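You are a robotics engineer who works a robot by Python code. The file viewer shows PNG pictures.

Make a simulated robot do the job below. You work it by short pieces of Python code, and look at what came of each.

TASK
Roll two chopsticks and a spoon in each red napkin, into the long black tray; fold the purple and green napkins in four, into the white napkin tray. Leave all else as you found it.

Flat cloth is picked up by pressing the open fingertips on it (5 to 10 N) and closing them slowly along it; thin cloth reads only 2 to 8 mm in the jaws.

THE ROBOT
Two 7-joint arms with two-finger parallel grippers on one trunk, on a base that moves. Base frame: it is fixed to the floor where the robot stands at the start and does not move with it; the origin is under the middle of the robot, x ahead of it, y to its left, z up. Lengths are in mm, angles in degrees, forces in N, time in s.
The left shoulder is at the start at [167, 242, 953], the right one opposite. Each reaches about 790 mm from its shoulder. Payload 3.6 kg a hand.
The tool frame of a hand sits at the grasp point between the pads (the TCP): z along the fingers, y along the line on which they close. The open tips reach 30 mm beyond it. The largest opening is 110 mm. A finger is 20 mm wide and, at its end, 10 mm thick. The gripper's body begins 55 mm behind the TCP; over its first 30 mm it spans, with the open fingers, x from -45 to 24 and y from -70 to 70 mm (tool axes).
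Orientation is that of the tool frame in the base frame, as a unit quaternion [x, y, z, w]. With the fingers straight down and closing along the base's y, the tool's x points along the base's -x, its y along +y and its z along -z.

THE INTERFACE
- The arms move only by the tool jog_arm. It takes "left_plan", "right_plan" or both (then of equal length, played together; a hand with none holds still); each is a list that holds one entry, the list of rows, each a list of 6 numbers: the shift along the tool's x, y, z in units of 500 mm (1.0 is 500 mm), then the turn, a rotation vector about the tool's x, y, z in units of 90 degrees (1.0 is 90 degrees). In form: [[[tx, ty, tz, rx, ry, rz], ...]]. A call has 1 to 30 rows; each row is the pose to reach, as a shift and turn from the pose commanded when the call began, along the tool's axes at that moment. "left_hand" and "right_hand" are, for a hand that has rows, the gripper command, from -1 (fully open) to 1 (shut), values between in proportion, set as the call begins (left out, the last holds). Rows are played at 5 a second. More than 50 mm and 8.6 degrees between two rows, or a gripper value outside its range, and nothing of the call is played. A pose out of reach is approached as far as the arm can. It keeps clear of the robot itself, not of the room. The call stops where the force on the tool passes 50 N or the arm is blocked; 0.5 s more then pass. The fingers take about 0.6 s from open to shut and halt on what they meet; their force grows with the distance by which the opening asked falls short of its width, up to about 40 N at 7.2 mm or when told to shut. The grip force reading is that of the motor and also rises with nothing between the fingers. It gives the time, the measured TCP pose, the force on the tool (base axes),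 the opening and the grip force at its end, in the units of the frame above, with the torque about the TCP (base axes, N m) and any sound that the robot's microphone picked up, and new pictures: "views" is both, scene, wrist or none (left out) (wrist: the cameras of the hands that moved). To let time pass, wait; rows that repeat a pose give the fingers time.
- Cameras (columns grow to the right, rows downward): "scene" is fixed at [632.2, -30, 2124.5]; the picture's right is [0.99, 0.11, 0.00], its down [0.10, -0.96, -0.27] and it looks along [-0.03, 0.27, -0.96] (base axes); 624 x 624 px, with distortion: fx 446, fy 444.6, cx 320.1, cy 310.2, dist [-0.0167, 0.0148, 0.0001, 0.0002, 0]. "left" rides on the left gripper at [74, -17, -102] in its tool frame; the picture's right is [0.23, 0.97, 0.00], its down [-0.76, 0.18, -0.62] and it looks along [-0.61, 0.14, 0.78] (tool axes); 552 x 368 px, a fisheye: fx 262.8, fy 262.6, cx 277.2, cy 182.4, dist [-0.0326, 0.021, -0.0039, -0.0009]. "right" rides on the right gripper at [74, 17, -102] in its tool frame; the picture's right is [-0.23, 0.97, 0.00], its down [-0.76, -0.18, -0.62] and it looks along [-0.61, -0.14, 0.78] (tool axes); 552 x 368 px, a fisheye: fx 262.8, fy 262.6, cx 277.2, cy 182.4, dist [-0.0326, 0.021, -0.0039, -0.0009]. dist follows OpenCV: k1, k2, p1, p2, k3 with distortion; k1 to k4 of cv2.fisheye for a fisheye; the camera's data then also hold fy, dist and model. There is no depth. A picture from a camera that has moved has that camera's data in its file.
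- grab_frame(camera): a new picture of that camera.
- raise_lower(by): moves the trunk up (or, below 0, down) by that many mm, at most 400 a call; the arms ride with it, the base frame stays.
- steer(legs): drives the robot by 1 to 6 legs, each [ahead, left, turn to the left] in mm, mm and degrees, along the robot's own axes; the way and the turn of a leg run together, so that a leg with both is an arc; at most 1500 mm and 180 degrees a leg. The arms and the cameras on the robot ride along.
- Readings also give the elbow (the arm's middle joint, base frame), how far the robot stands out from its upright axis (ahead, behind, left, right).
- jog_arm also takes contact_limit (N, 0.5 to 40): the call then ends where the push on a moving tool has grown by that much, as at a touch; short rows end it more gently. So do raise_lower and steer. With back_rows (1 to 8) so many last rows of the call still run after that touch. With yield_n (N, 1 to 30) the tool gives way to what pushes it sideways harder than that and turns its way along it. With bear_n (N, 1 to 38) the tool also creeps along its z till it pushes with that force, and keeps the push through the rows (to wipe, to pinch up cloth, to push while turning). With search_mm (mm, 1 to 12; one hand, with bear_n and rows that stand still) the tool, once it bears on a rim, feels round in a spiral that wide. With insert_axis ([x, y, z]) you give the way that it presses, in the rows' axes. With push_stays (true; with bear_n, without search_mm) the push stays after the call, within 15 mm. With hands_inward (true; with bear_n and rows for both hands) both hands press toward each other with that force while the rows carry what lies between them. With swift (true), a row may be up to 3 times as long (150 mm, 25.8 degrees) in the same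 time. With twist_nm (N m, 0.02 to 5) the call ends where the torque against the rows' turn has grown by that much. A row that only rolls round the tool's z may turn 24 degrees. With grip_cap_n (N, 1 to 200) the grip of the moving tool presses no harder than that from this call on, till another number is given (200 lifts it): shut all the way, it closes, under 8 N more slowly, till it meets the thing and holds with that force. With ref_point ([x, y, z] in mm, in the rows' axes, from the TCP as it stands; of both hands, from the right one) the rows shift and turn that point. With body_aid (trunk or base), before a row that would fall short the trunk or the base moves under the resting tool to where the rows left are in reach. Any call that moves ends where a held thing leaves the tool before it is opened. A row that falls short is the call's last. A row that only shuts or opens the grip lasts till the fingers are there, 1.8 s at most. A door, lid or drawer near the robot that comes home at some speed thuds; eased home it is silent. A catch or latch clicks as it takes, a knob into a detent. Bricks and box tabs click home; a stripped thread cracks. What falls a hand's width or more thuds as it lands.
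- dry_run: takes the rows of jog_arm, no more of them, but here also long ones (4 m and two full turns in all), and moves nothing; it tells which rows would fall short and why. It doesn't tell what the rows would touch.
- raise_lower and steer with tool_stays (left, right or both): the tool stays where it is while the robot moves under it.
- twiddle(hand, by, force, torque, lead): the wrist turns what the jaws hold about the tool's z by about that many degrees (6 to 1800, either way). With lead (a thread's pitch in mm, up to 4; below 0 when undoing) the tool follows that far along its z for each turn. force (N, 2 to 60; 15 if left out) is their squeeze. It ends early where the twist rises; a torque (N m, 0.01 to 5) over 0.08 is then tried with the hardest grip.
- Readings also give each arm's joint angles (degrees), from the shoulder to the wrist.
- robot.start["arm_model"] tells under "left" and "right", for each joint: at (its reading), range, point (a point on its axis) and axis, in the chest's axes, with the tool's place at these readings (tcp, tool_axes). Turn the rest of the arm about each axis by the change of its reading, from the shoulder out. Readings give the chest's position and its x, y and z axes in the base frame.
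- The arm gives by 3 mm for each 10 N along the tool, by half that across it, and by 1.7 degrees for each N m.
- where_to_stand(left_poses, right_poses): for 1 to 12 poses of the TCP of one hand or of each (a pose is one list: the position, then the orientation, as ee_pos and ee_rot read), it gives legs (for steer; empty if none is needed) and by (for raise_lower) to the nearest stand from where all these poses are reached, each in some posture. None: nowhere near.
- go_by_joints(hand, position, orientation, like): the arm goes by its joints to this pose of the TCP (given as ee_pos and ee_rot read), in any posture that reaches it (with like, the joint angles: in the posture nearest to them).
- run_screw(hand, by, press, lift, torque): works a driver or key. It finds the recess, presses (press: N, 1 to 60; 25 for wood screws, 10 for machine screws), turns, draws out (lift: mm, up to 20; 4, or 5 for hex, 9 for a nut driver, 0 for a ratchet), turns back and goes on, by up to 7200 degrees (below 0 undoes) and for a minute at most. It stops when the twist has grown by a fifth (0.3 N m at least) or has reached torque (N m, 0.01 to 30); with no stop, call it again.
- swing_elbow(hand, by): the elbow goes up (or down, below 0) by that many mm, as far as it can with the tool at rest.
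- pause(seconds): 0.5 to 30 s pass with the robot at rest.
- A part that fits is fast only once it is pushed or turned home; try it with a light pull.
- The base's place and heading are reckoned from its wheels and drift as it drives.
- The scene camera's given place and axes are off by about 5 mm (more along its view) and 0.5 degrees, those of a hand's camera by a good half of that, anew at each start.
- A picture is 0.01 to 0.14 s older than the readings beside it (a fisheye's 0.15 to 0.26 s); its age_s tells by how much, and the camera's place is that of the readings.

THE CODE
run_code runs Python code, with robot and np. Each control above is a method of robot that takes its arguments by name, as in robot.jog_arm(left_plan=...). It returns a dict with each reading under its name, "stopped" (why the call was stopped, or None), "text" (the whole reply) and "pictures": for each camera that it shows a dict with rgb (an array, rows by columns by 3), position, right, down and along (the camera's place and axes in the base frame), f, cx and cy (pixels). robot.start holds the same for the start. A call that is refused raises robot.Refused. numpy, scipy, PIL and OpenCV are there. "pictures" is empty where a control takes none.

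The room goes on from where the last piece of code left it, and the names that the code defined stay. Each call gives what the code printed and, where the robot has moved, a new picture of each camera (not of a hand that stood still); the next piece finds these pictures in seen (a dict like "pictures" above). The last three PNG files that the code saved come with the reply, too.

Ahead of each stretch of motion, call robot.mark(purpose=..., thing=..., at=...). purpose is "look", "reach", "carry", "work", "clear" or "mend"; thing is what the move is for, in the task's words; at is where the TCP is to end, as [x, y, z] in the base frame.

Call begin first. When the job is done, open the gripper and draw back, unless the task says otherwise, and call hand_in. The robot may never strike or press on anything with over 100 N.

Request:
begin()

```text
The code runs in /workdir/runs/start0.
clock: 0.0
left_ee_pos: [464.5, 330.9, 924.6]
left_ee_rot: [-0.001, 1.0, 0.001, -0.001]
left_ft_force: [0.2, -0.1, 0.1]
left_ft_torque: [0.0, 0.02, -0.01]
left_width: 109.7
left_grasp_force: 0.0
left_joint angles: [19.2, 131.6, 16.3, 120.3, 157.7, -91.7, 60.8]
left_elbow: [213.1, 467.2, 1161.8]
right_ee_pos: [471.3, -425.4, 980.4]
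right_ee_rot: [0.0, 1.0, -0.001, 0.0]
right_ft_force: [0.8, 0.0, -0.1]
right_ft_torque: [0.03, 0.01, 0.02]
right_width: 110.0
right_grasp_force: 0.3
right_joint angles: [129.3, -18.7, 65.3, 103.7, 4.8, 151.0, 24.4]
right_elbow: [458.2, -167.8, 1044.7]
trunk travel left (down, up): [-75.0, 688.0]
robot x, y, heading: [0.6, -1.4, -0.1]
stands out: [539.0, 270.0, 548.0, 496.0]
chest position: [149.3, 0.7, 961.6]
chest axes: [[0.9107, 0.0, -0.4131], [0.0, 1.0, -0.0001], [0.4131, 0.0001, 0.9107]]
at 0 s; pictures: scene, right, left
```

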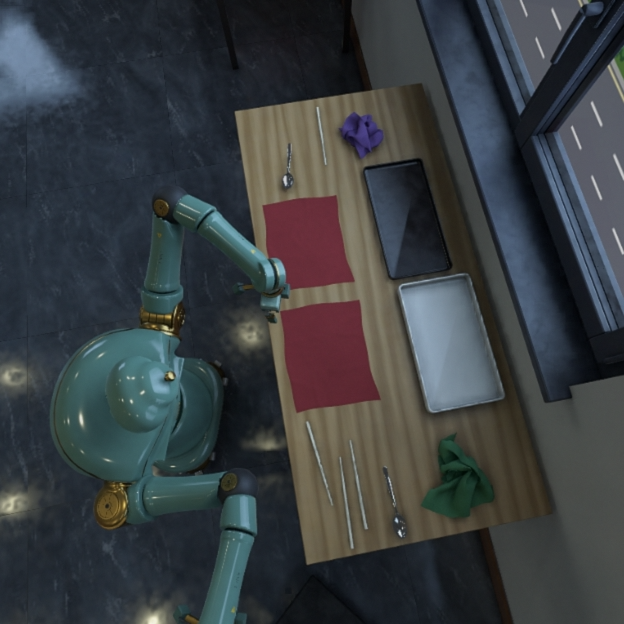

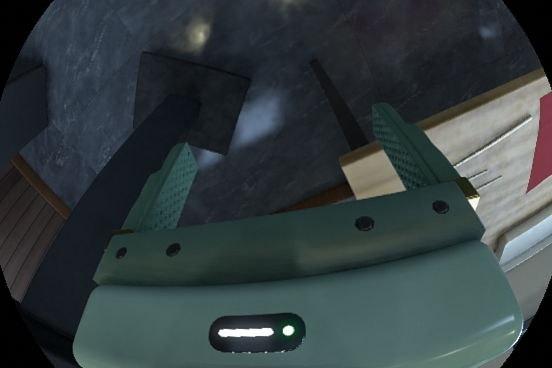

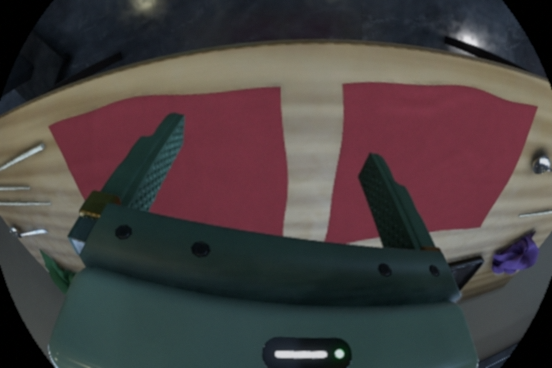

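```python
import cv2, json
from PIL import Image
print(robot.start.keys())
for k,v in robot.start['pictures'].items():
    print(k,{a:(b if a!='rgb' else b.shape) for a,b in v.items()})
print(robot.start['arm_model'])
print(robot.start['text'])
im=robot.start['pictures']['scene']['rgb']
Image.fromarray(im[60:330,210:480]).resize((1080,1080),Image.BICUBIC).save('a.png')
Image.fromarray(im[300:580,270:570]).resize((1200,1120),Image.BICUBIC).save('b.png')
print([m for m in dir(robot) if not m.startswith('_')])
```

```text
dict_keys(['stopped', 'text', 'clock', 'left_ee_pos', 'left_ee_rot', 'left_ft_force', 'left_ft_torque', 'left_width', 'left_grasp_force', 'left_joint angles', 'left_elbow', 'right_ee_pos', 'right_ee_rot', 'right_ft_force', 'right_ft_torque', 'right_width', 'right_grasp_force', 'right_joint angles', 'right_elbow', 'trunk travel left (down, up)', 'robot x, y, heading', 'stands out', 'chest position', 'chest axes', 'pictures', 'arm_model'])
scene {'position': array([ 632.2,  -30. , 2124.5]), 'right': array([0.9943, 0.1064, 0.    ]), 'down': array([ 0.1023, -0.9561, -0.2748]), 'along': array([-0.0292,  0.2732, -0.9615]), 'f': 446.0, 'cx': 320.1, 'cy': 310.2, 'fy': 444.6, 'dist': array([-0.0167,  0.0148,  0.0001,  0.0002,  0.    ]), 'model': 'radial', 'age_s': 0.117, 'rgb': (624, 624, 3)}
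right {'position': array([ 396.9, -409.1, 1083.6]), 'right': array([ 2.272e-01,  9.738e-01, -4.000e-04]), 'down': array([ 0.7627, -0.1777,  0.6219]), 'along': array([ 0.6056, -0.1416, -0.7831]), 'f': 262.8, 'cx': 277.2, 'cy': 182.4, 'fy': 262.6, 'dist': array([-0.0326,  0.021 , -0.0039, -0.0009]), 'model': 'fisheye', 'age_s': 0.181, 'rgb': (368, 552, 3)}
left {'position': array([ 391.4,  312.8, 1028.1]), 'right': array([-2.291e-01,  9.734e-01, -2.000e-04]), 'down': array([0.76  , 0.1789, 0.6248]), 'along': array([ 0.6082,  0.143 , -0.7808]), 'f': 262.8, 'cx': 277.2, 'cy': 182.4, 'fy': 262.6, 'dist': array([-0.0326,  0.021 , -0.0039, -0.0009]), 'model': 'fisheye', 'age_s': 0.173, 'rgb': (368, 552, 3)}
{'left': {'at': [19.17, 131.57, 16.27, 120.25, 157.69, -91.68, 60.83], 'range': [[-66.0, 170.0], [-23.0, 147.0], [-147.0, 147.0], [2.0, 144.0], [-164.0, 164.0], [-164.0, 164.0], [-172.0, 172.0]], 'point': [[19.2, 173.6, 0.1], [19.2, 241.6, 0.1], [-1.2, 311.7, 58.7], [-24.5, 469.6, 210.6], [59.1, 436.2, 245.7], [222.3, 330.9, 270.8], [245.1, 330.9, 220.7]], 'axis': [[0.0, -1.0, -0.0001], [0.9443, 0.0, 0.329], [0.2183, -0.7481, -0.6266], [0.5009, 0.637, -0.5859], [-0.8334, 0.5375, -0.1281], [-0.8949, -0.4231, 0.1423], [-0.414, -0.0005, 0.9103]], 'slides': [False, False, False, False, False, False, False], 'tcp': [301.0, 331.0, 97.8], 'tool_axes': [[-0.9103, -0.001, -0.414], [-0.0011, 1.0, 0.0], [0.414, 0.0005, -0.9103]]}, 'right': {'at': [129.31, -18.75, 65.33, 103.74, 4.76, 150.99, 24.37], 'range': [[-66.0, 170.0], [-23.0, 147.0], [-147.0, 147.0], [2.0, 144.0], [-164.0, 164.0], [-164.0, 164.0], [-172.0, 172.0]], 'point': [[19.2, -173.7, 0.0], [19.2, -241.8, 0.0], [87.7, -211.7, 56.2], [246.5, -166.6, 202.2], [247.5, -247.5, 255.0], [206.0, -426.2, 323.7], [228.7, -426.3, 273.6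]], 'axis': [[0.0, -1.0, -0.0001], [0.6341, 0.0001, -0.7732], [0.7322, 0.3214, 0.6005], [0.68, -0.3952, -0.6176], [-0.2117, -0.9123, 0.3507], [0.5313, -0.7896, -0.307], [0.4132, -0.0013, -0.9106]], 'slides': [False, False, False, False, False, False, False], 'tcp': [284.5, -426.5, 150.7], 'tool_axes': [[-0.9106, 0.0005, -0.4132], [0.001, 1.0, -0.001], [0.4132, -0.0013, -0.9106]]}}
clock: 0.0
left_ee_pos: [464.5, 330.9, 924.6]
left_ee_rot: [-0.001, 1.0, 0.001, -0.001]
left_ft_force: [0.2, -0.1, 0.1]
left_ft_torque: [0.0, 0.02, -0.01]
left_width: 109.7
left_grasp_force: 0.0
left_joint angles: [19.2, 131.6, 16.3, 120.3, 157.7, -91.7, 60.8]
left_elbow: [213.1, 467.2, 1161.8]
right_ee_pos: [471.3, -425.4, 980.4]
right_ee_rot: [0.0, 1.0, -0.001, 0.0]
right_ft_force: [0.8, 0.0, -0.1]
right_ft_torque: [0.03, 0.01, 0.02]
right_width: 110.0
right_grasp_force: 0.3
right_joint angles: [129.3, -18.7, 65.3, 103.7, 4.8, 151.0, 24.4]
right_elbow: [458.2, -167.8, 1044.7]
trunk travel left (down, up): [-75.0, 688.0]
robot x, y, heading: [0.6, -1.4, -0.1]
stands out: [539.0, 270.0, 548.0, 496.0]
chest position: [149.3, 0.7, 961.6]
chest axes: [[0.9107, 0.0, -0.4131], [0.0, 1.0, -0.0001], [0.4131, 0.0001, 0.9107]]
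['Refused', 'start']
at 0 s; pictures: a.png, b.png
```

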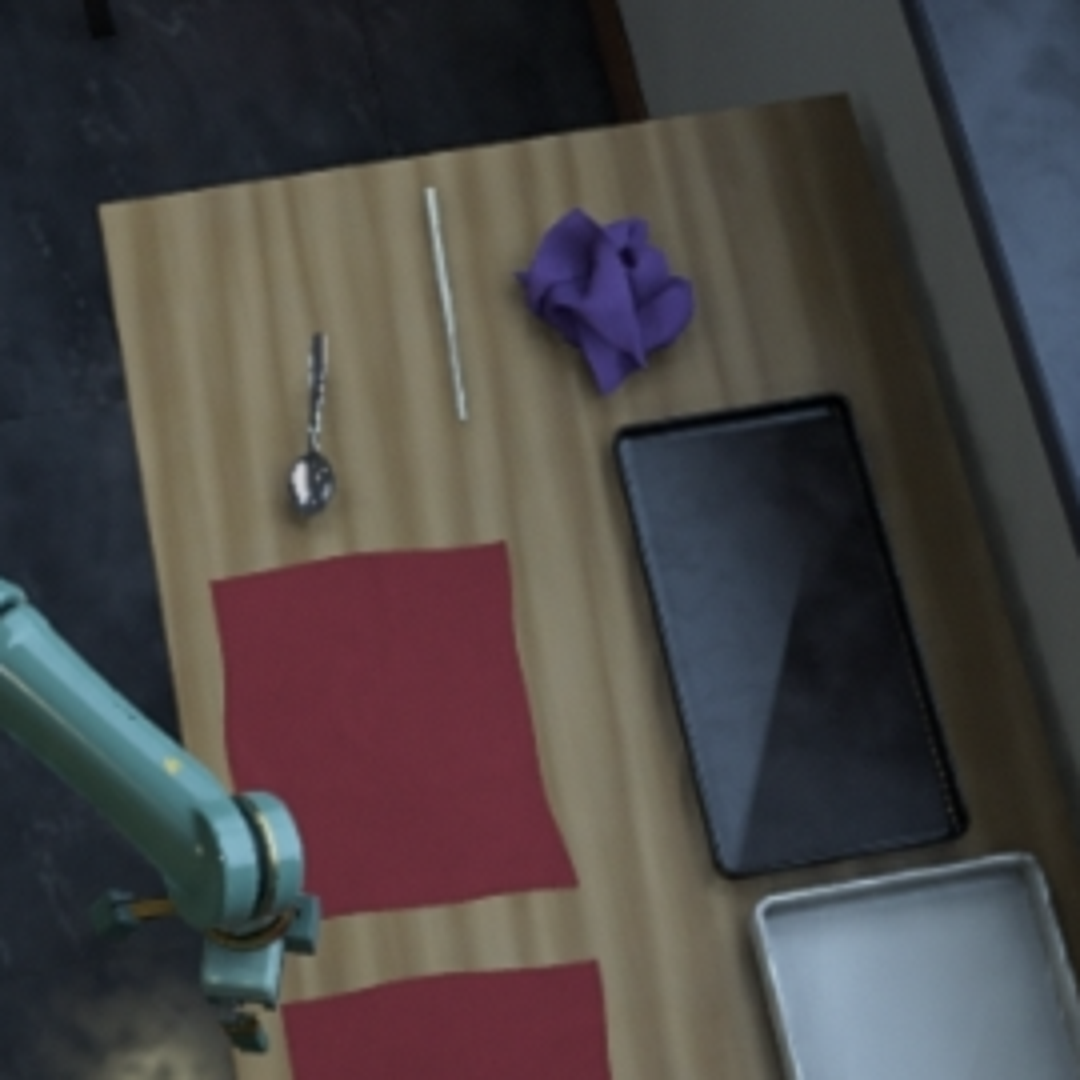

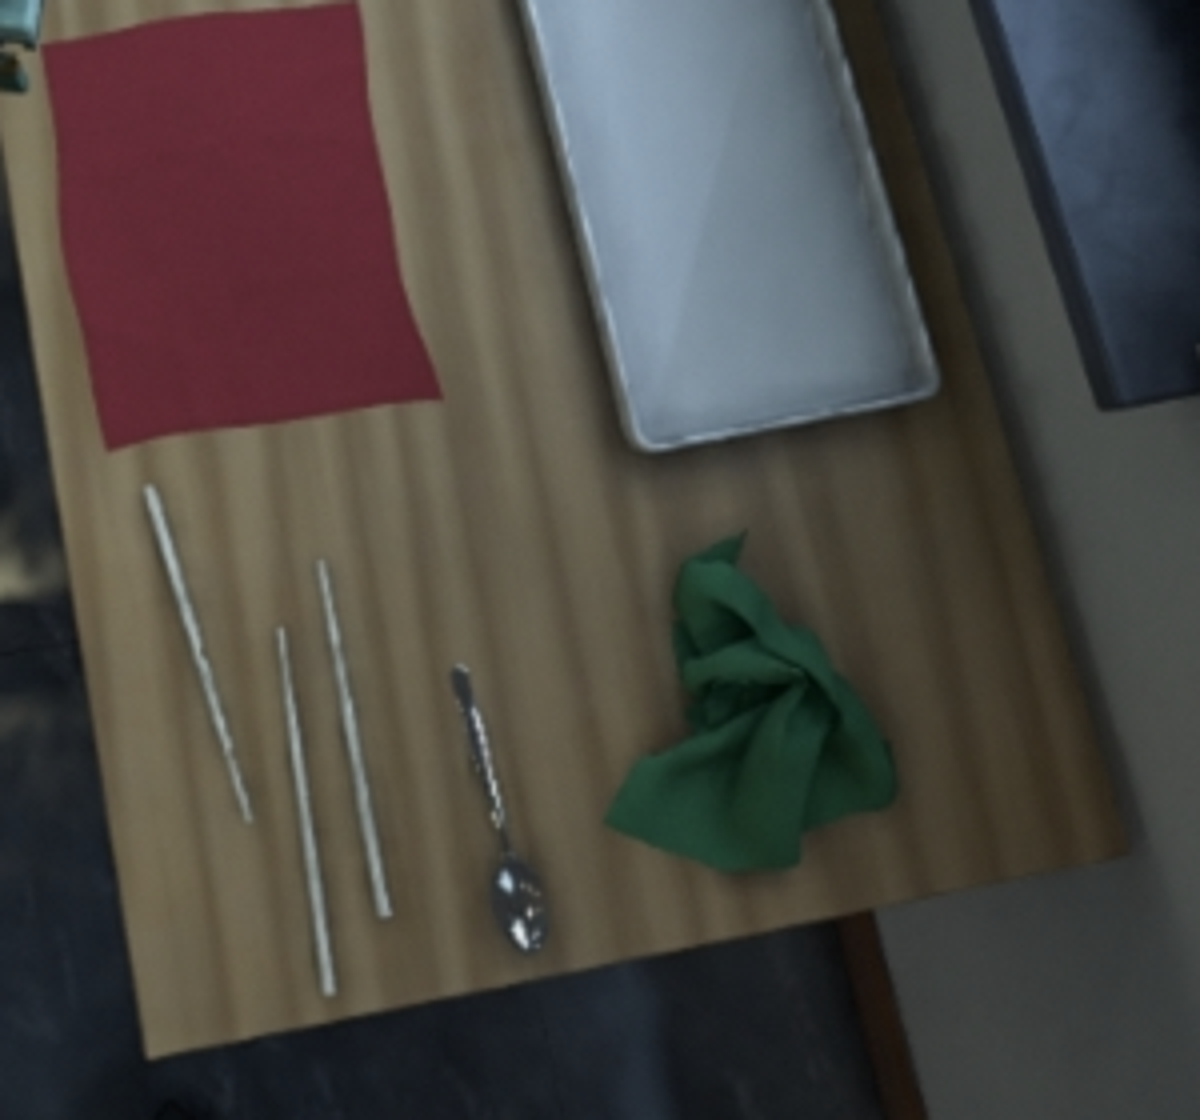

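```python
from scipy.spatial.transform import Rotation as Rot, Slerp
np.set_printoptions(precision=1,suppress=True,linewidth=160)
def camR(c): return np.array([c['right'],c['down'],c['along']],float)
def camK(c): return np.array([[c['f'],0,c['cx']],[0,c['fy'],c['cy']],[0,0,1]],float)
def ray(c,uv):
    uv=np.array(uv,float).reshape(-1,1,2)
    if c['model']=='fisheye':
        xd=(uv[:,0,0]-c['cx'])/c['f']; yd=(uv[:,0,1]-c['cy'])/c['fy']
        td=np.hypot(xd,yd); t=td.copy(); k=c['dist']
        for _ in range(20):
            t=td/(1+k[0]*t**2+k[1]*t**4+k[2]*t**6+k[3]*t**8)
        s=np.sin(t)/np.maximum(td,1e-9)
        d=np.c_[xd*s,yd*s,np.cos(t)]
    else:
        n=cv2.undistortPoints(uv,camK(c),np.array(c['dist'],float)).reshape(-1,2)
        d=np.c_[n,np.ones(len(n))]
    d=d@camR(c); return d/np.linalg.norm(d,axis=1,keepdims=True)
def onz(c,uv,z):
    d=ray(c,uv); p=np.array(c['position'],float)
    return (p+d*((z-p[2])/d[:,2])[:,None]).squeeze()
def proj(c,P):
    P=np.array(P,float).reshape(-1,3); q=(P-np.array(c['position']))@camR(c).T
    k=c['dist']
    if c['model']=='fisheye':
        r=np.hypot(q[:,0],q[:,1]); t=np.arctan2(r,q[:,2])
        td=t*(1+k[0]*t**2+k[1]*t**4+k[2]*t**6+k[3]*t**8); td=np.where(t>1.5,9,td)
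        s=td/np.maximum(r,1e-9); x=q[:,0]*s; y=q[:,1]*s
    else:
        x=q[:,0]/q[:,2]; y=q[:,1]/q[:,2]; r2=x*x+y*y
        g=1+k[0]*r2+k[1]*r2**2+k[4]*r2**3
        x,y=x*g+2*k[2]*x*y+k[3]*(r2+2*x*x), y*g+k[2]*(r2+2*y*y)+2*k[3]*x*y
    return np.c_[x*c['f']+c['cx'],y*c['fy']+c['cy']].squeeze()
def tri(obs):
    A=np.zeros((3,3));b=np.zeros(3)
    for c,uv in obs:
        d=ray(c,uv)[0];M=np.eye(3)-np.outer(d,d);A+=M;b+=M@np.array(c['position'])
    P=np.linalg.solve(A,b)
    return P,[float(np.linalg.norm(np.cross(P-c['position'],ray(c,uv)[0]))) for c,uv in obs]
S0=robot.start['pictures']['scene'];L0=robot.start['pictures']['left'];R0=robot.start['pictures']['right']
def a2(u,v): return (210+(u+.5)/4-.5,60+(v+.5)/4-.5)
def b2(u,v): return (270+(u+.5)/4-.5,300+(v+.5)/4-.5)
print(tri([(S0,a2(210,581)),(L0,(537,106))]))
print(tri([(S0,b2(107,451)),(L0,(49,127))]))
print(tri([(S0,b2(41,45)),(L0,(281,87))]))
print(tri([(S0,a2(506,541)),(L0,(481,227))]))
print(tri([(S0,b2(146,1060)),(R0,(339,157))]))
print(tri([(S0,b2(149,485)),(R0,(531,116))]))
print(tri([(S0,b2(149,485)),(L0,(43,147))]))
```

```text
(array([357.4, 701.2, 776.3]), [0.2424572551381309, 0.24245725513819869])
(array([556.3,  32.6, 786.3]), [0.771324611576043, 0.7713246115759258])
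(array([466.7, 334.6, 784.9]), [0.49884112913959705, 0.4988411291394404])
(array([601.5, 763.5, 780.7]), [0.5717052977070273, 0.5717052977073491])
(array([ 628.3, -368.9,  752.7]), [3.765562501478117, 3.765562501478053])
(array([587.4,  12.2, 781.2]), [1.6466232774859417, 1.6466232774859524])
(array([589.6,  11.5, 790.7]), [0.5647250424125989, 0.5647250424125834])
at 0 s; pictures: none, as the robot has not moved
```

```python
ZT=780.
cs=onz(S0,[a2(99,206),a2(850,92),b2(1130,852),b2(146,1060)],ZT);print(cs)
for i in range(4):
    d=cs[(i+1)%4]-cs[i];print(np.linalg.norm(d),np.degrees(np.arctan2(d[1],d[0])))
```

```text
[[ 203.9 1064.5  780. ]
 [ 872.3 1263.1  780. ]
 [1296.3 -164.   780. ]
 [ 630.1 -365.5  780. ]]
697.2676890103469 16.54526091161369
1488.7593778709359 -73.45313754068471
696.0512494106047 -163.17119147016567
1492.2045466957702 106.59389334790421
at 0 s; pictures: none, as the robot has not moved
```

```python
TH=np.radians(16.6); O=np.array([417.,349.5,0]); U=np.array([np.cos(TH),np.sin(TH),0]); V=np.array([-np.sin(TH),np.cos(TH),0]); Z=np.array([0,0,1.])
RT=np.c_[U,V,Z]
def T2B(p):
    p=np.array(p,float); return p@RT.T+O+np.array([0,0,ZT])
def B2T(p):
    p=np.array(p,float); return (p-O-np.array([0,0,ZT]))@RT
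def rect(c,u0,u1,v0,v1,s=1.,h=0,grid=50,name=None,gain=1.0):
    # picture: up = +u (away), left = +v
    vs=np.arange(v1,v0,-1/s); us=np.arange(u1,u0,-1/s)
    VV,UU=np.meshgrid(vs,us)
    P=T2B(np.c_[UU.ravel(),VV.ravel(),np.full(UU.size,h)])
    uv=proj(c,P).astype(np.float32)
    im=cv2.remap(c['rgb'],uv[:,0].reshape(UU.shape),uv[:,1].reshape(UU.shape),cv2.INTER_CUBIC)
    if gain!=1: im=np.clip(im.astype(float)*gain,0,255).astype(np.uint8)
    im=np.ascontiguousarray(im)
    if grid:
        ov=im.copy()
        for v in range(int(np.ceil(v0/grid)*grid),int(v1)+1,grid):
            x=int(round((v1-v)*s)); cv2.line(ov,(x,0),(x,im.shape[0]),(255,255,255),1)
        for u in range(int(np.ceil(u0/grid)*grid),int(u1)+1,grid):
            y=int(round((u1-u)*s)); cv2.line(ov,(0,y),(im.shape[1],y),(255,255,255),1)
        im=cv2.addWeighted(ov,0.22,im,0.78,0)
        for v in range(int(np.ceil(v0/grid)*grid),int(v1)+1,grid):
            x=int(round((v1-v)*s)); cv2.putText(im,str(v),(x-14,12),0,0.38,(255,255,0),1,cv2.LINE_AA)
        for u in range(int(np.ceil(u0/grid)*grid),int(u1)+1,grid):
            y=int(round((u1-u)*s)); cv2.putText(im,str(u),(1,y+4),0,0.38,(255,255,0),1,cv2.LINE_AA)
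    if name: Image.fromarray(im).save(name)
    return im
def avg(cam,n=6):
    ps=[robot.grab_frame(camera=cam)['pictures'][cam] for _ in range(n)]
    c=dict(ps[-1]); c['rgb']=np.mean([p['rgb'] for p in ps],0).round().astype(np.uint8); return c
S=avg('scene',8)
rect(S,-100,800,-800,800,1.0,name='a.png',gain=1.3)
rect(S,-30,600,0,780,1.7,name='b.png',gain=1.3)
rect(S,-30,660,-780,0,1.7,name='c.png',gain=1.3)
print(B2T([0,0,0]),B2T([167,242,953]),B2T([167,-242,953]))
```

```text
[-499.5 -215.8 -780. ] [-270.3  -31.6  173. ] [-408.6 -495.4  173. ]
at 0 s; pictures: a.png, b.png, c.png
```

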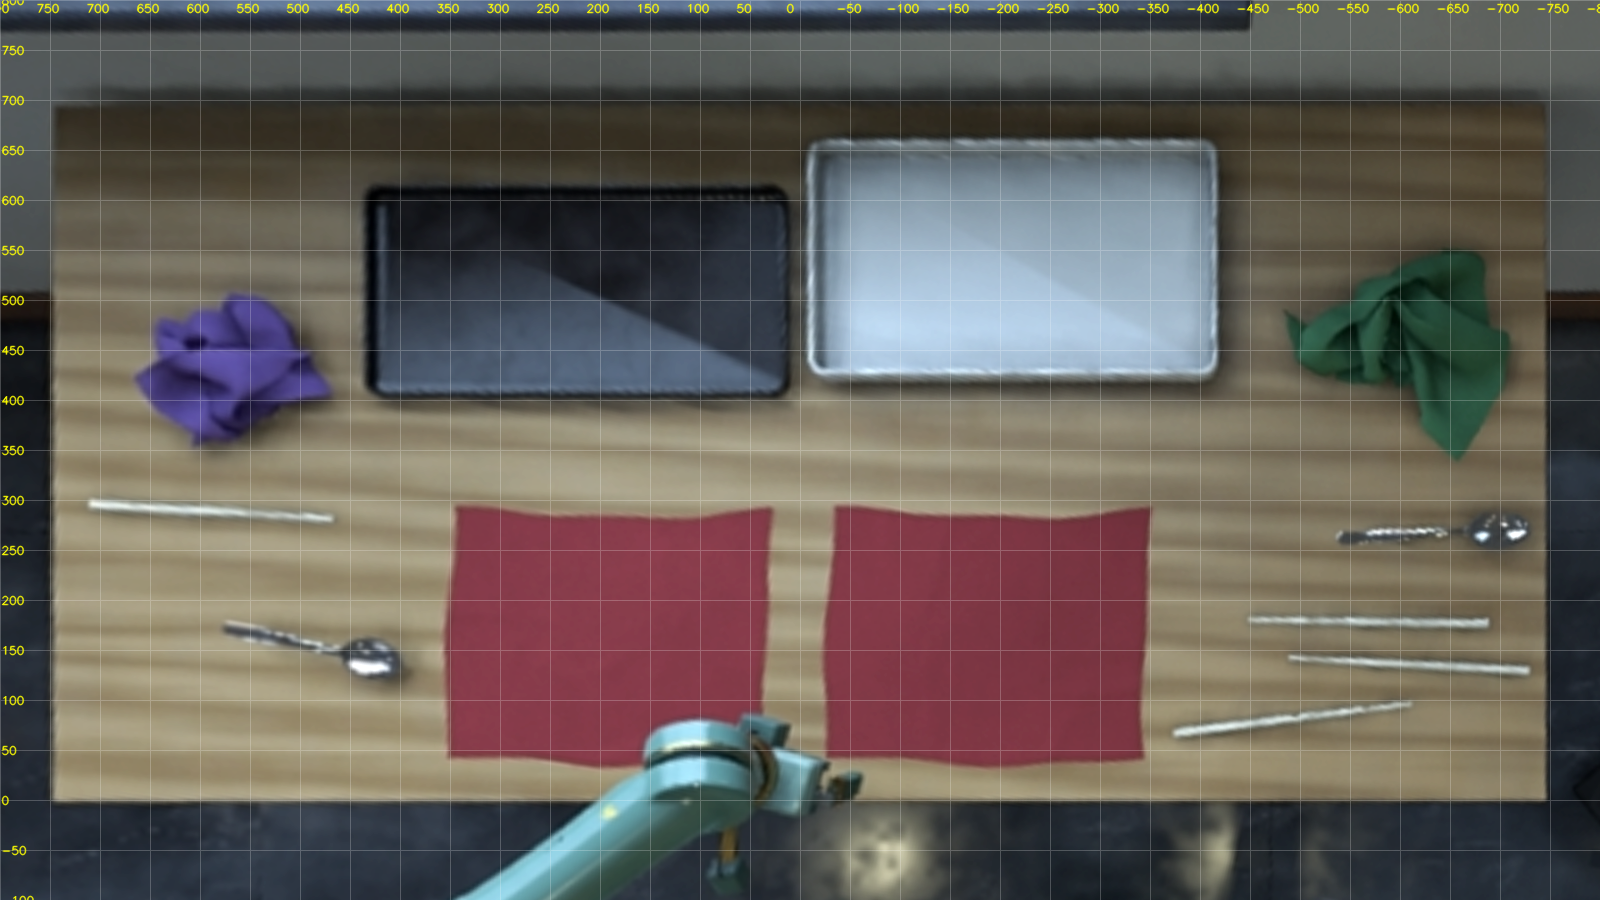

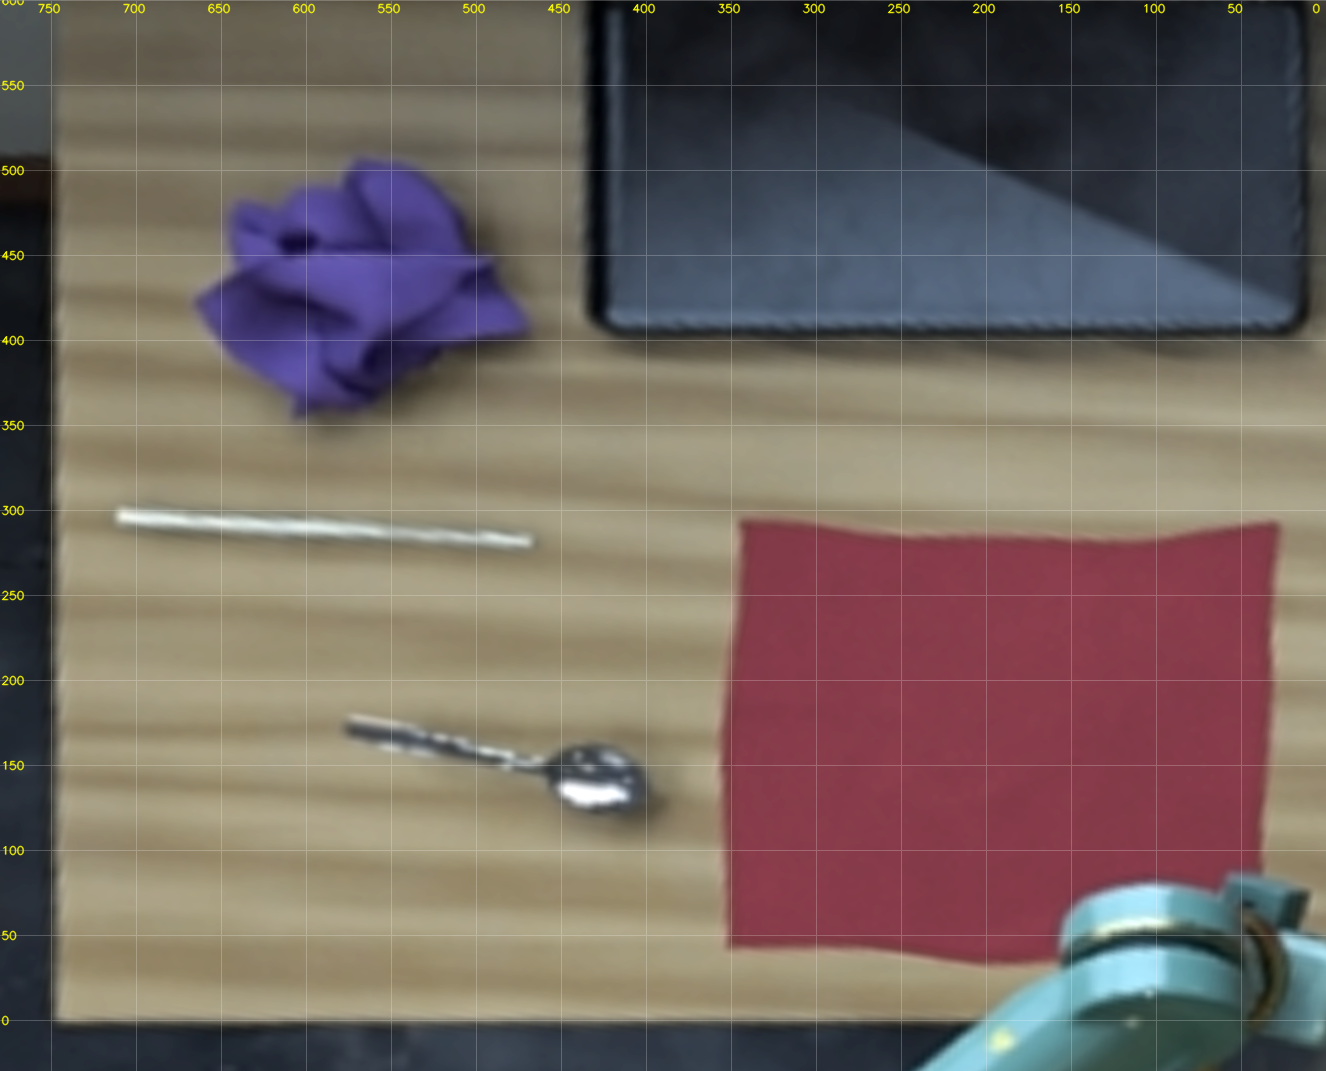

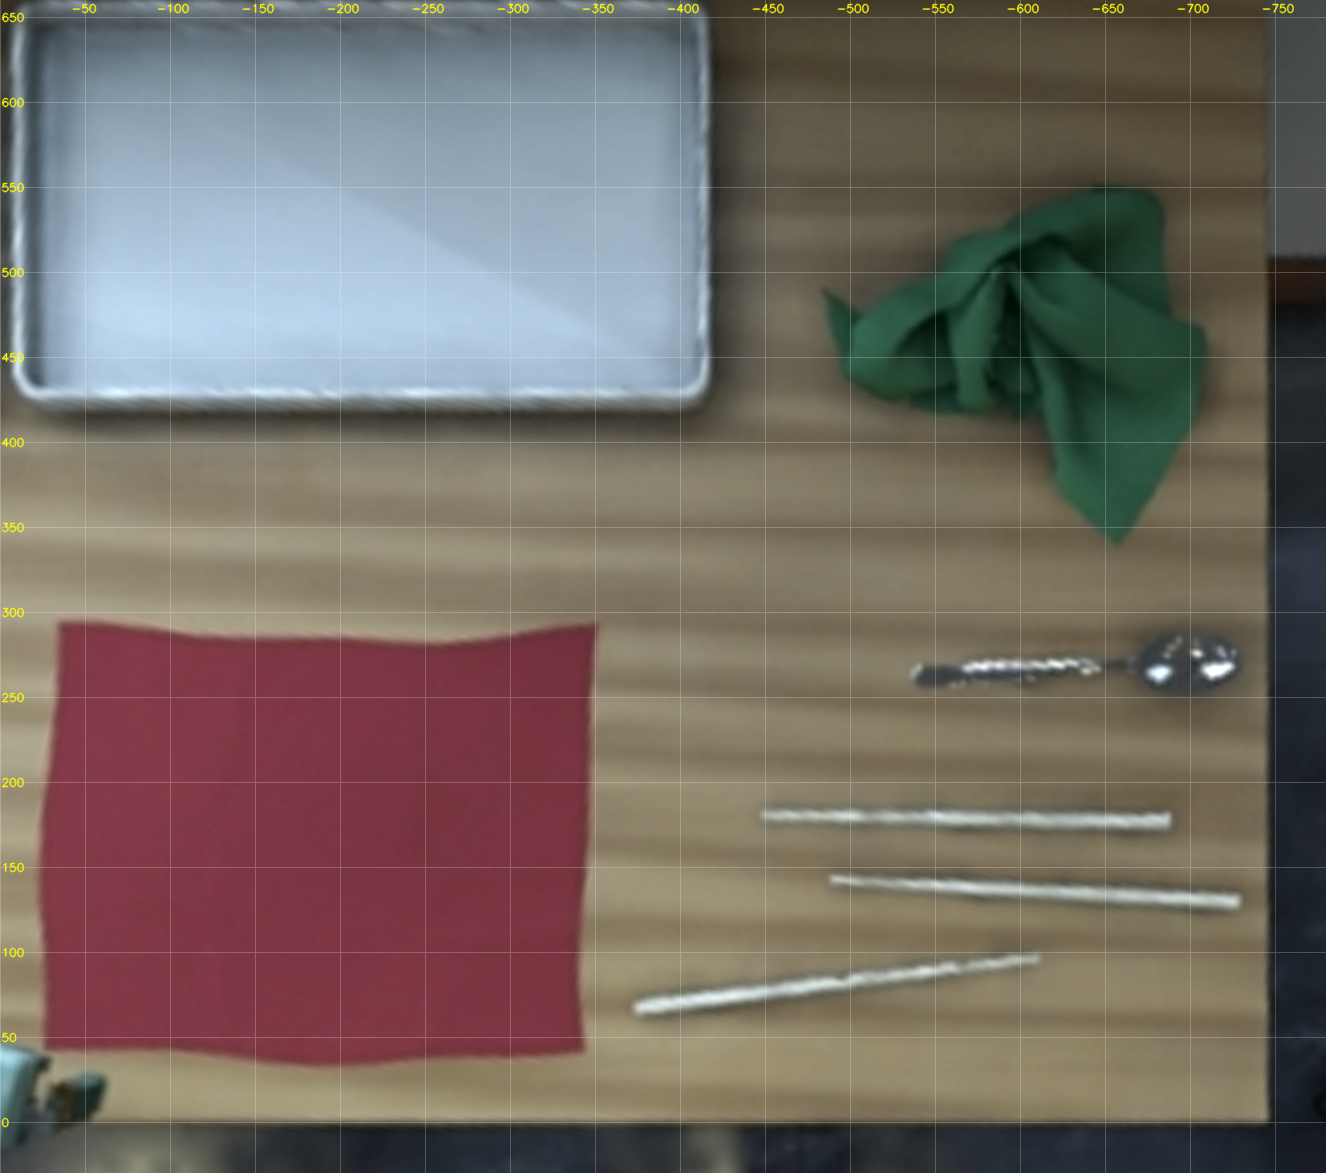

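```python
Image.fromarray(np.clip(S['rgb'][170:624,20:330]*1.5,0,255).astype(np.uint8)).resize((930,1362),Image.BICUBIC).save('a.png')
AM=robot.start['arm_model']
def fk(h,q):
    m=AM[h];Rm=np.eye(3);t=np.zeros(3);pts=[];axs=[]
    for i in range(7):
        a=np.array(m['axis'][i]);a/=np.linalg.norm(a);p=np.array(m['point'][i])
        pts.append(Rm@p+t);axs.append(Rm@a)
        Ri=Rot.from_rotvec(a*np.radians(q[i]-m['at'][i])).as_matrix()
        t=t+Rm@(p-Ri@p);Rm=Rm@Ri
    return Rm@np.array(m['tcp'])+t, Rm@np.array(m['tool_axes']).T, np.array(pts),np.array(axs)
st=robot.start
for h in('left','right'):
    p,Rm,pts,ax=fk(h,st[h+'_joint angles']);C=np.array(st['chest axes']).T
    print(C@p+st['chest position'],st[h+'_ee_pos']);print(pts@C.T+st['chest position'])
    p,Rm,pts,ax=fk(h,[0]*7);print(p,Rm,pts,ax,sep='\n')
def RD(yaw=0,pitch=0,roll=0):
    # fingers down; yaw about z from the table's u; pitch>0: fingers lean to tool -x (away from camera); roll about tool x
    return Rot.from_matrix(RT)*Rot.from_euler('z',yaw,degrees=True)*Rot.from_quat([0,1,0,0])*Rot.from_euler('y',-pitch,degrees=True)*Rot.from_euler('x',roll,degrees=True)
def pose(p,R): return list(map(float,T2B(p)))+list(map(float,R.as_quat()))
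r=robot.where_to_stand(left_poses=[pose([290,590,30],RD(-90)),pose([100,190,30],RD(-90)),pose([500,300,40],RD(-90))],right_poses=[pose([267,-630,30],RD(90)),pose([100,190,30],RD(90)),pose([500,-200,40],RD(90))])
print(r)
```

```text
[463.6 331.5 926.4] [464.5, 330.9, 924.6]
[[ 166.8  174.3  953.7]
 [ 166.8  242.3  953.7]
 [ 172.4  312.4 1015.6]
 [ 213.9  470.2 1163.6]
 [ 304.5  436.7 1161.1]
 [ 463.4  331.3 1116.5]
 [ 463.5  331.3 1061.5]]
[  19.8  241.6 -789.9]
[[-1. -0.  0.]
 [-0.  1.  0.]
 [-0.  0. -1.]]
[[  19.2  173.6    0.1]
 [  19.2  241.6    0.1]
 [  19.3  241.5  -93.5]
 [  48.6  241.6 -311.9]
 [  19.5  241.6 -404. ]
 [  19.7  241.6 -599.9]
 [  19.7  241.6 -654.9]]
[[ 0.  -1.  -0. ]
 [ 1.   0.   0. ]
 [-0.  -0.   1. ]
 [ 0.  -1.  -0. ]
 [-0.  -0.   1. ]
 [-0.  -0.9  0.5]
 [-0.  -0.   1. ]]
[ 470.8 -426.1  981.5] [471.3, -425.4, 980.4]
[[ 166.8 -173.   953.7]
 [ 166.8 -241.1  953.7]
 [ 252.4 -211.1  976.6]
 [ 457.4 -166.1 1043.9]
 [ 480.1 -247.  1091.6]
 [ 470.6 -425.7 1171.4]
 [ 470.6 -425.8 1116.4]]
[  19.9 -241.7 -790. ]
[[-1. -0.  0.]
 [-0.  1.  0.]
 [-0.  0. -1.]]
[[  19.2 -173.7    0. ]
 [  19.2 -241.8   -0. ]
 [  19.3 -241.8  -93.6]
 [  48.6 -241.7 -312. ]
 [  19.6 -241.8 -404.1]
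 [  19.8 -241.7 -600. ]
 [  19.8 -241.7 -655. ]]
[[ 0.  -1.  -0. ]
 [-1.   0.  -0. ]
 [ 0.   0.  -1. ]
 [ 0.  -1.  -0. ]
 [ 0.   0.  -1. ]
 [ 0.  -0.9 -0.5]
 [ 0.   0.  -1. ]]
{'stopped': None, 'text': 'legs: None\nby: None', 'legs': None, 'by': None, 'pictures': {}}
at 0 s; pictures: scene, a.png
```

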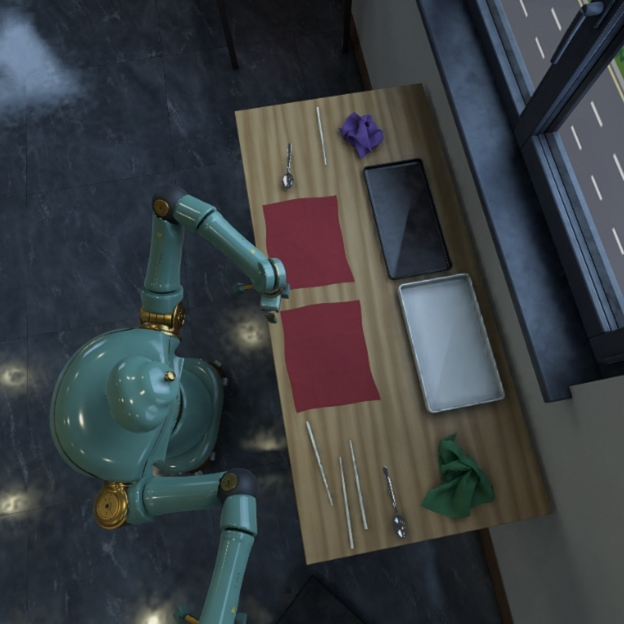

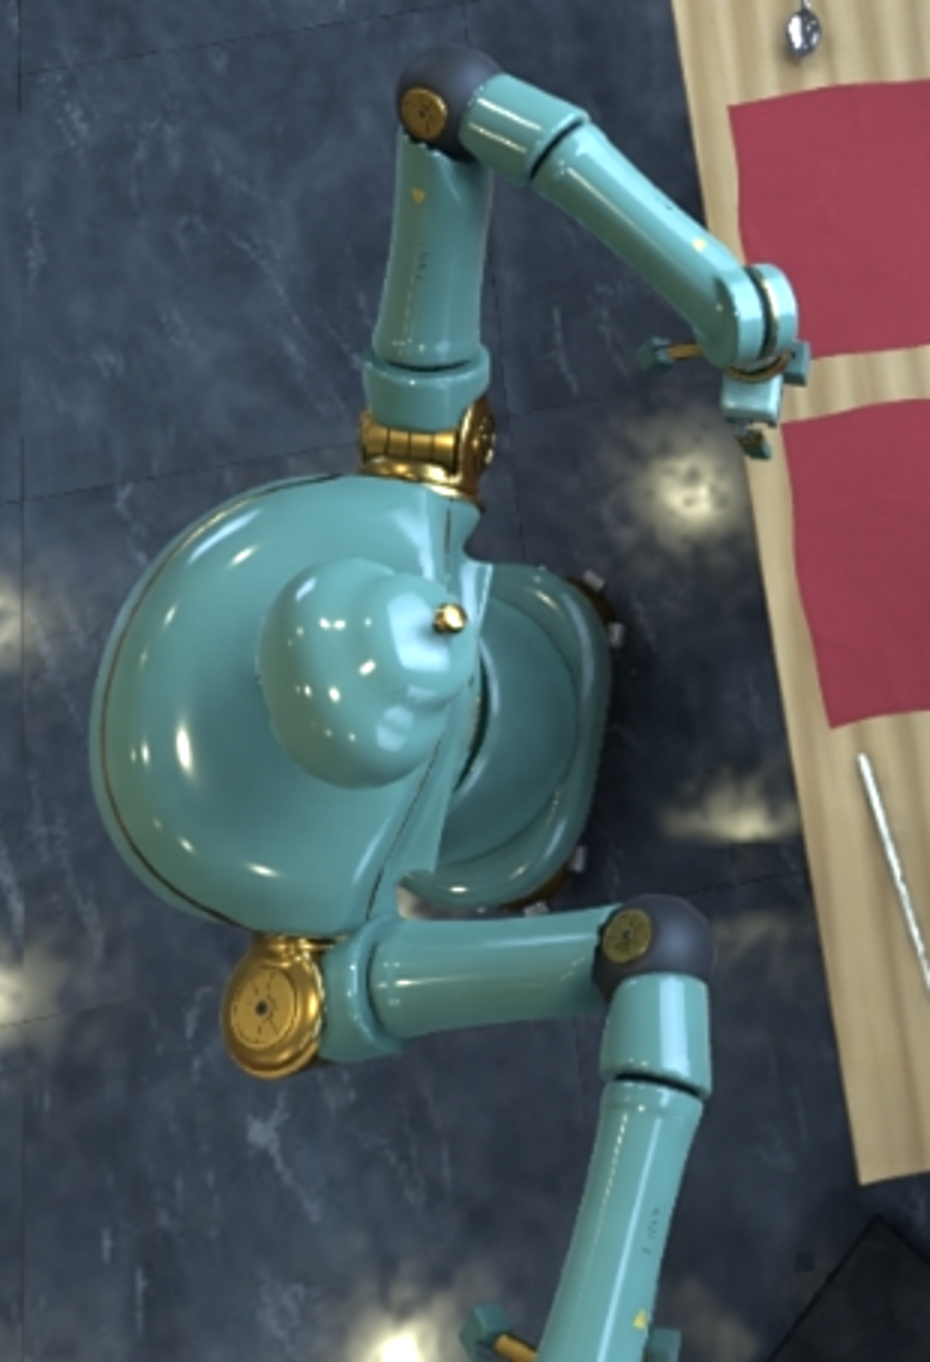

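```python
for z in (700,780,900): print(z,onz(S,[(183.3,358.3),(165.7,460),(176,410)],z))
for z in (50,200,350): print(z,onz(S,[(223,385),(218,440)],z))
RNG={h:np.array(AM[h]['range']) for h in AM}
def ik(h,p,Rm,q0,it=60,wn=0.0,qn=None):
    q=np.array(q0,float);lo,hi=RNG[h][:,0]+2,RNG[h][:,1]-2
    for k in range(it):
        pp,RR,pts,ax=fk(h,q)
        e=np.r_[(p-pp)/200,Rot.from_matrix(Rm@RR.T).as_rotvec()]
        if np.linalg.norm(e)<2e-3 and (wn==0 or k>it-10): break
        J=np.r_[np.cross(ax,pp-pts).T/200,ax.T]
        n=np.linalg.norm(e); e=e*min(1,0.5/max(n,1e-9))
        Jp=J.T@np.linalg.inv(J@J.T+2e-3*np.eye(6)); dq=Jp@e
        if wn and k<it-10:
            mid=(lo+hi)/2; g=-((q-mid)/((hi-lo)/2))**5
            dq+=wn*(np.eye(7)-Jp@J)@g
        q=np.clip(q+np.degrees(dq),lo,hi)
    pp,RR,pts,ax=fk(h,q)
    return q,np.linalg.norm(p-pp),np.degrees(np.linalg.norm(Rot.from_matrix(Rm@RR.T).as_rotvec())),pts
C0=np.array(st['chest axes']).T; CP0=np.array(st['chest position'])-np.array([0.6,-1.4,0])
def tochest(p,R,base):
    # p,R in table coords / base-frame rotation; base=(u,v) facing +u
    pc=C0.T@(np.array(p,float)+[0,0,ZT]-np.array([base[0],base[1],0])-CP0)
    return pc,C0.T@RT.T@R.as_matrix()
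def elb(pts,base): return C0@pts[3]+CP0+[base[0],base[1],-ZT]
base=(-290,0)
rng=np.random.default_rng(0)
for h,p,R in [('left',[100,280,30],RD(-90)),('right',[100,-280,30],RD(90)),('right',[100,100,30],RD(90)),('left',[290,590,30],RD(-90)),('right',[100,-500,30],RD(90))]:
    pc,Rc=tochest(p,R,base);out=[]
    for t in range(25):
        q,e,a,pts=ik(h,pc,Rc,rng.uniform(RNG[h][:,0],RNG[h][:,1]),it=80,wn=0.15)
        if e<2 and a<1 and not any(np.abs(q-o).max()<25 for o in out): out.append(q);print(h,p,q,elb(pts,base))
```

```text
700 [[ 167.1  166.7  700. ]
 [ 172.9 -147.4  700. ]
 [ 175.3    2.9  700. ]]
780 [[ 193.2  155.7  780. ]
 [ 198.7 -140.8  780. ]
 [ 201.     1.1  780. ]]
900 [[ 232.4  139.1  900. ]
 [ 237.4 -130.9  900. ]
 [ 239.5   -1.7  900. ]]
50 [[161.4 153.1  50. ]
 [179.4 -91.5  50. ]]
200 [[195.4 139.9 200. ]
 [212.2 -87.1 200. ]]
350 [[229.5 126.6 350. ]
 [244.9 -82.6 350. ]]
right [100, 100, 30] [ 120.8   -6.1  -86.2  105.7  133.2 -111.3   58.3] [ 181.2 -177.7  209.9]
right [100, 100, 30] [ 117.9   -6.3  -84.1  105.7 -123.6  115.8  163.8] [ 182.3 -176.5  195.7]
left [290, 590, 30] [ 126.6   69.9  -98.9   63.3 -125.8  115.5   44.7] [  8.4 526.8 197.8]
left [290, 590, 30] [ 113.2   69.8  -78.4   63.3  127.6 -123.   -54.3] [ 10.9 526.7 176.9]
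left [290, 590, 30] [ -32.7  113.9   47.    63.3  138.9 -102.6  -66.5] [  9.5 520.3 236.5]
left [290, 590, 30] [-19.7 124.8  14.   63.3 -76.1  86.9  49.7] [ 24.4 495.9 286.2]
left [290, 590, 30] [120.5   9.5  89.7  63.2  47.4 112.5 -19.7] [177.4 323.7 206.4]
left [290, 590, 30] [ 123.8    9.6   94.6   63.3  -66.7 -107.7 -128. ] [175.4 324.2 220.9]
left [290, 590, 30] [ 112.9   10.3   77.9   63.3  -39.2 -124.9 -118.9] [178.2 327.4 171.8]
right [100, -500, 30] [ -42.4   73.9   81.   121.1 -136.9  132.1   57.3] [-176.  -547.5  146.3]
right [100, -500, 30] [ 67.9 114.2 -48.1 121.1 132.7 -95.3 -48.9] [-184.  -533.3  265.3]
right [100, -500, 30] [ -38.6   73.7   78.   121.1  140.7 -134.2  -24.4] [-174.5 -547.2  141. ]
right [100, -500, 30] [122.4  -8.3  87.1 121.1  46.3 108.5 -57.8] [ 185.9 -223.5  219. ]
right [100, -500, 30] [ 45.7 126.  -39.2 121.1 -86.5  74.5  75.6] [-164.  -502.9  338.9]
right [100, -500, 30] [ 104.3   -5.1   73.1  121.1  -35.6 -139.8 -150.6] [ 186.1 -239.7  127.3]
at 0 s; pictures: none, as the robot has not moved
```

```python
LAST=robot.start
OFF=np.zeros(3)   # odometry correction: true(table) = B2T(reading)+OFF
def upd(r):
    global LAST
    if 'left_ee_pos' in r: LAST=r
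    return r
def cur(h):
    return B2T(LAST[h+'_ee_pos'])+OFF, Rot.from_quat(LAST[h+'_ee_rot'])
def tip(h):
    p,R=cur(h); return p+RT.T@R.apply([0,0,30])
def show(r=None):
    r=r or LAST
    print('t',r['clock'],'stopped:',r['stopped'])
    for h in('left','right'):
        print(' ',h,'tip',tip(h),'w',r[h+'_width'],'gf',r[h+'_grasp_force'],'F',np.array(r[h+'_ft_force'])@RT,'q',np.round(r[h+'_joint angles']).astype(int))
def basepos():
    x,y,a=LAST['robot x, y, heading']; return (B2T([x,y,0])+OFF)[:2],a-np.degrees(TH)
def drive(u,v,**kw):
    x,y,a=LAST['robot x, y, heading']; t=T2B(np.array([u,v,0.])-OFF)[:2]-[x,y]; a=np.radians(a)
    d=np.array([[np.cos(a),np.sin(a)],[-np.sin(a),np.cos(a)]])@t; th=TH-a
    if abs(th)>np.radians(0.5):
        M=np.array([[np.sin(th),-(1-np.cos(th))],[1-np.cos(th),np.sin(th)]])/th; d=np.linalg.solve(M,d)
    else: th=0.
    return upd(robot.steer(legs=[[float(d[0]),float(d[1]),float(np.degrees(th))]],**kw))
def mark(purpose,thing,tipT):
    robot.mark(purpose=purpose,thing=thing,at=[float(round(x,1)) for x in T2B(np.array(tipT,float)+[0,0,30]-OFF)])
mark('reach','chopsticks',[154,331,115])
r=drive(-310,0);show();print(basepos());print(r['text'])
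```

```text
t 3.4 stopped: None
  left tip [150.3 348.4 115.5] w 109.7 gf 0.0 F [ 0.1  0.2 -0.9] q [ 19 132  16 120 158 -92  61]
  right tip [ 167.2 -408.3  170.6] w 110.0 gf 0.1 F [-0.2  0.2 -0.2] q [129 -19  65 104   5 151  24]
(array([-306.8,   12.5]), np.float64(0.6999999999999993))
clock: 3.4
left_ee_pos: [461.5, 726.3, 925.5]
left_ee_rot: [-0.15, 0.989, 0.0, 0.0]
left_ft_force: [0.0, 0.2, -0.9]
left_ft_torque: [0.0, 0.01, 0.01]
left_width: 109.7
left_grasp_force: 0.0
left_joint angles: [19.2, 131.6, 16.3, 120.2, 157.8, -91.8, 60.8]
left_elbow: [180.2, 783.7, 1161.6]
right_ee_pos: [693.9, 6.0, 980.6]
right_ee_rot: [-0.15, 0.989, 0.0, -0.001]
right_ft_force: [-0.2, 0.1, -0.2]
right_ft_torque: [0.0, 0.0, -0.01]
right_width: 110.0
right_grasp_force: 0.1
right_joint angles: [129.3, -18.8, 65.3, 103.8, 4.7, 151.0, 24.4]
right_elbow: [602.1, 251.1, 1041.8]
trunk travel left (down, up): [-75.0, 688.0]
robot x, y, heading: [119.4, 273.8, 17.3]
stands out: [539.0, 299.0, 549.0, 496.0]
chest position: [258.9, 316.4, 962.1]
chest axes: [[0.8692, 0.2718, -0.4131], [-0.2986, 0.9544, -0.0003], [0.3942, 0.1236, 0.9107]]
at 3 s; pictures: scene, right, left
```

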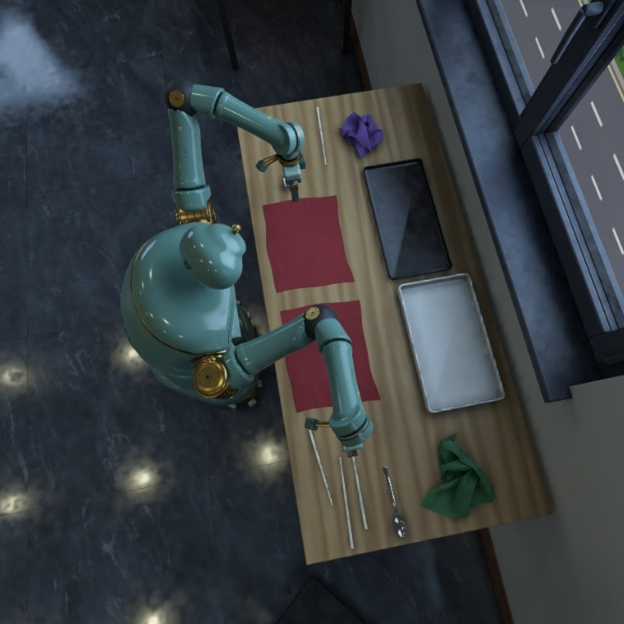

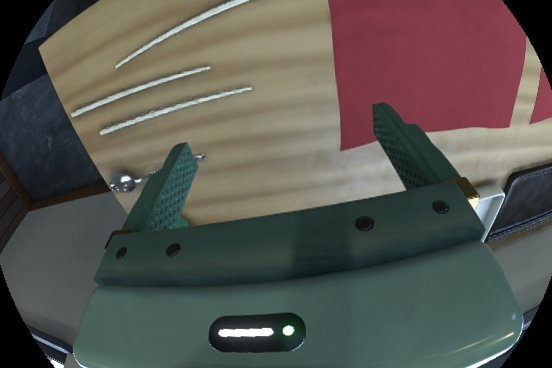

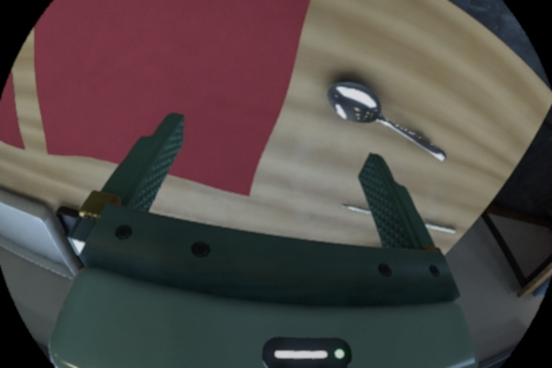

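```python
L1=seen['left'];R1=seen['right']
rect(L1,-30,400,-50,780,1.6,name='a.png',gain=1.2)
rect(R1,-30,400,-780,50,1.6,name='b.png',gain=1.2)
def chest():
    return np.array(LAST['chest axes']).T,np.array(LAST['chest position'])
def tc(tipT,R):
    C,cp=chest(); p=T2B(np.array(tipT,float)-OFF)-R.apply([0,0,30])
    return C.T@(p-cp),C.T@R.as_matrix()
QA=[140,30,-90,80,-100,100,60]
def sol(h,tipT,R,q0=None,wn=0.15):
    pc,Rc=tc(tipT,R);q,e,a,pts=ik(h,pc,Rc,QA if q0 is None else q0,it=100,wn=wn);C,cp=chest()
    return q,round(e,1),round(a,1),B2T(C@pts[3]+cp)+OFF
for h,p,R in [('left',[290,590,70],RD(-86)),('left',[215,190,0],RD(-90)),('left',[160,500,0],RD(-78)),('right',[179,-568,70],RD(90)),('right',[136,-609,0],RD(93)),('right',[267,-630,0],RD(88)),('right',[82,-493,0],RD(83)),('right',[200,190,0],RD(90)),('right',[200,-188,0],RD(90))]:
    print(h,p,*sol(h,p,R))
```

```text
left [290, 590, 70] [ 138.4   60.7 -107.8   53.4 -125.9  123.8   41.6] 0.0 0.0 [ 15.  515.9 238.3]
left [215, 190, 0] [ 125.2   43.6  -94.4  115.4 -116.5  108.7  125.9] 0.0 0.0 [ 92.9 452.4 218.5]
left [160, 500, 0] [ 102.2   89.3  -69.3  109.4 -129.1  121.5   79.7] 0.0 0.0 [-118.3  567.3  177.8]
right [179, -568, 70] [ 127.6   86.6  -82.6   85.5 -147.4  143.4   33.1] 0.0 0.0 [ -90.5 -537.2  188.9]
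right [136, -609, 0] [  65.   100.7  -41.8   87.9 -116.9  108.9   43.6] 0.0 0.0 [-144.8 -538.4  217.9]
right [267, -630, 0] [ 127.4   67.4 -102.2   46.8 -124.   114.3   34. ] 0.0 0.0 [   7.4 -503.2  201.3]
right [82, -493, 0] [  68.4  115.5  -49.7  120.6 -103.9   94.1   79.9] 0.0 0.0 [-202.  -520.2  269.4]
right [200, 190, 0] [ 125.6  -19.5  -94.7   63.6 -110.   105.5  139.8] 0.0 0.0 [137.3 -92.6 227.4]
right [200, -188, 0] [ 124.5   51.3  -93.   121.3 -117.9  110.8  124.8] 0.0 0.0 [  77.6 -450.3  211.4]
at 3 s; pictures: a.png, b.png
```

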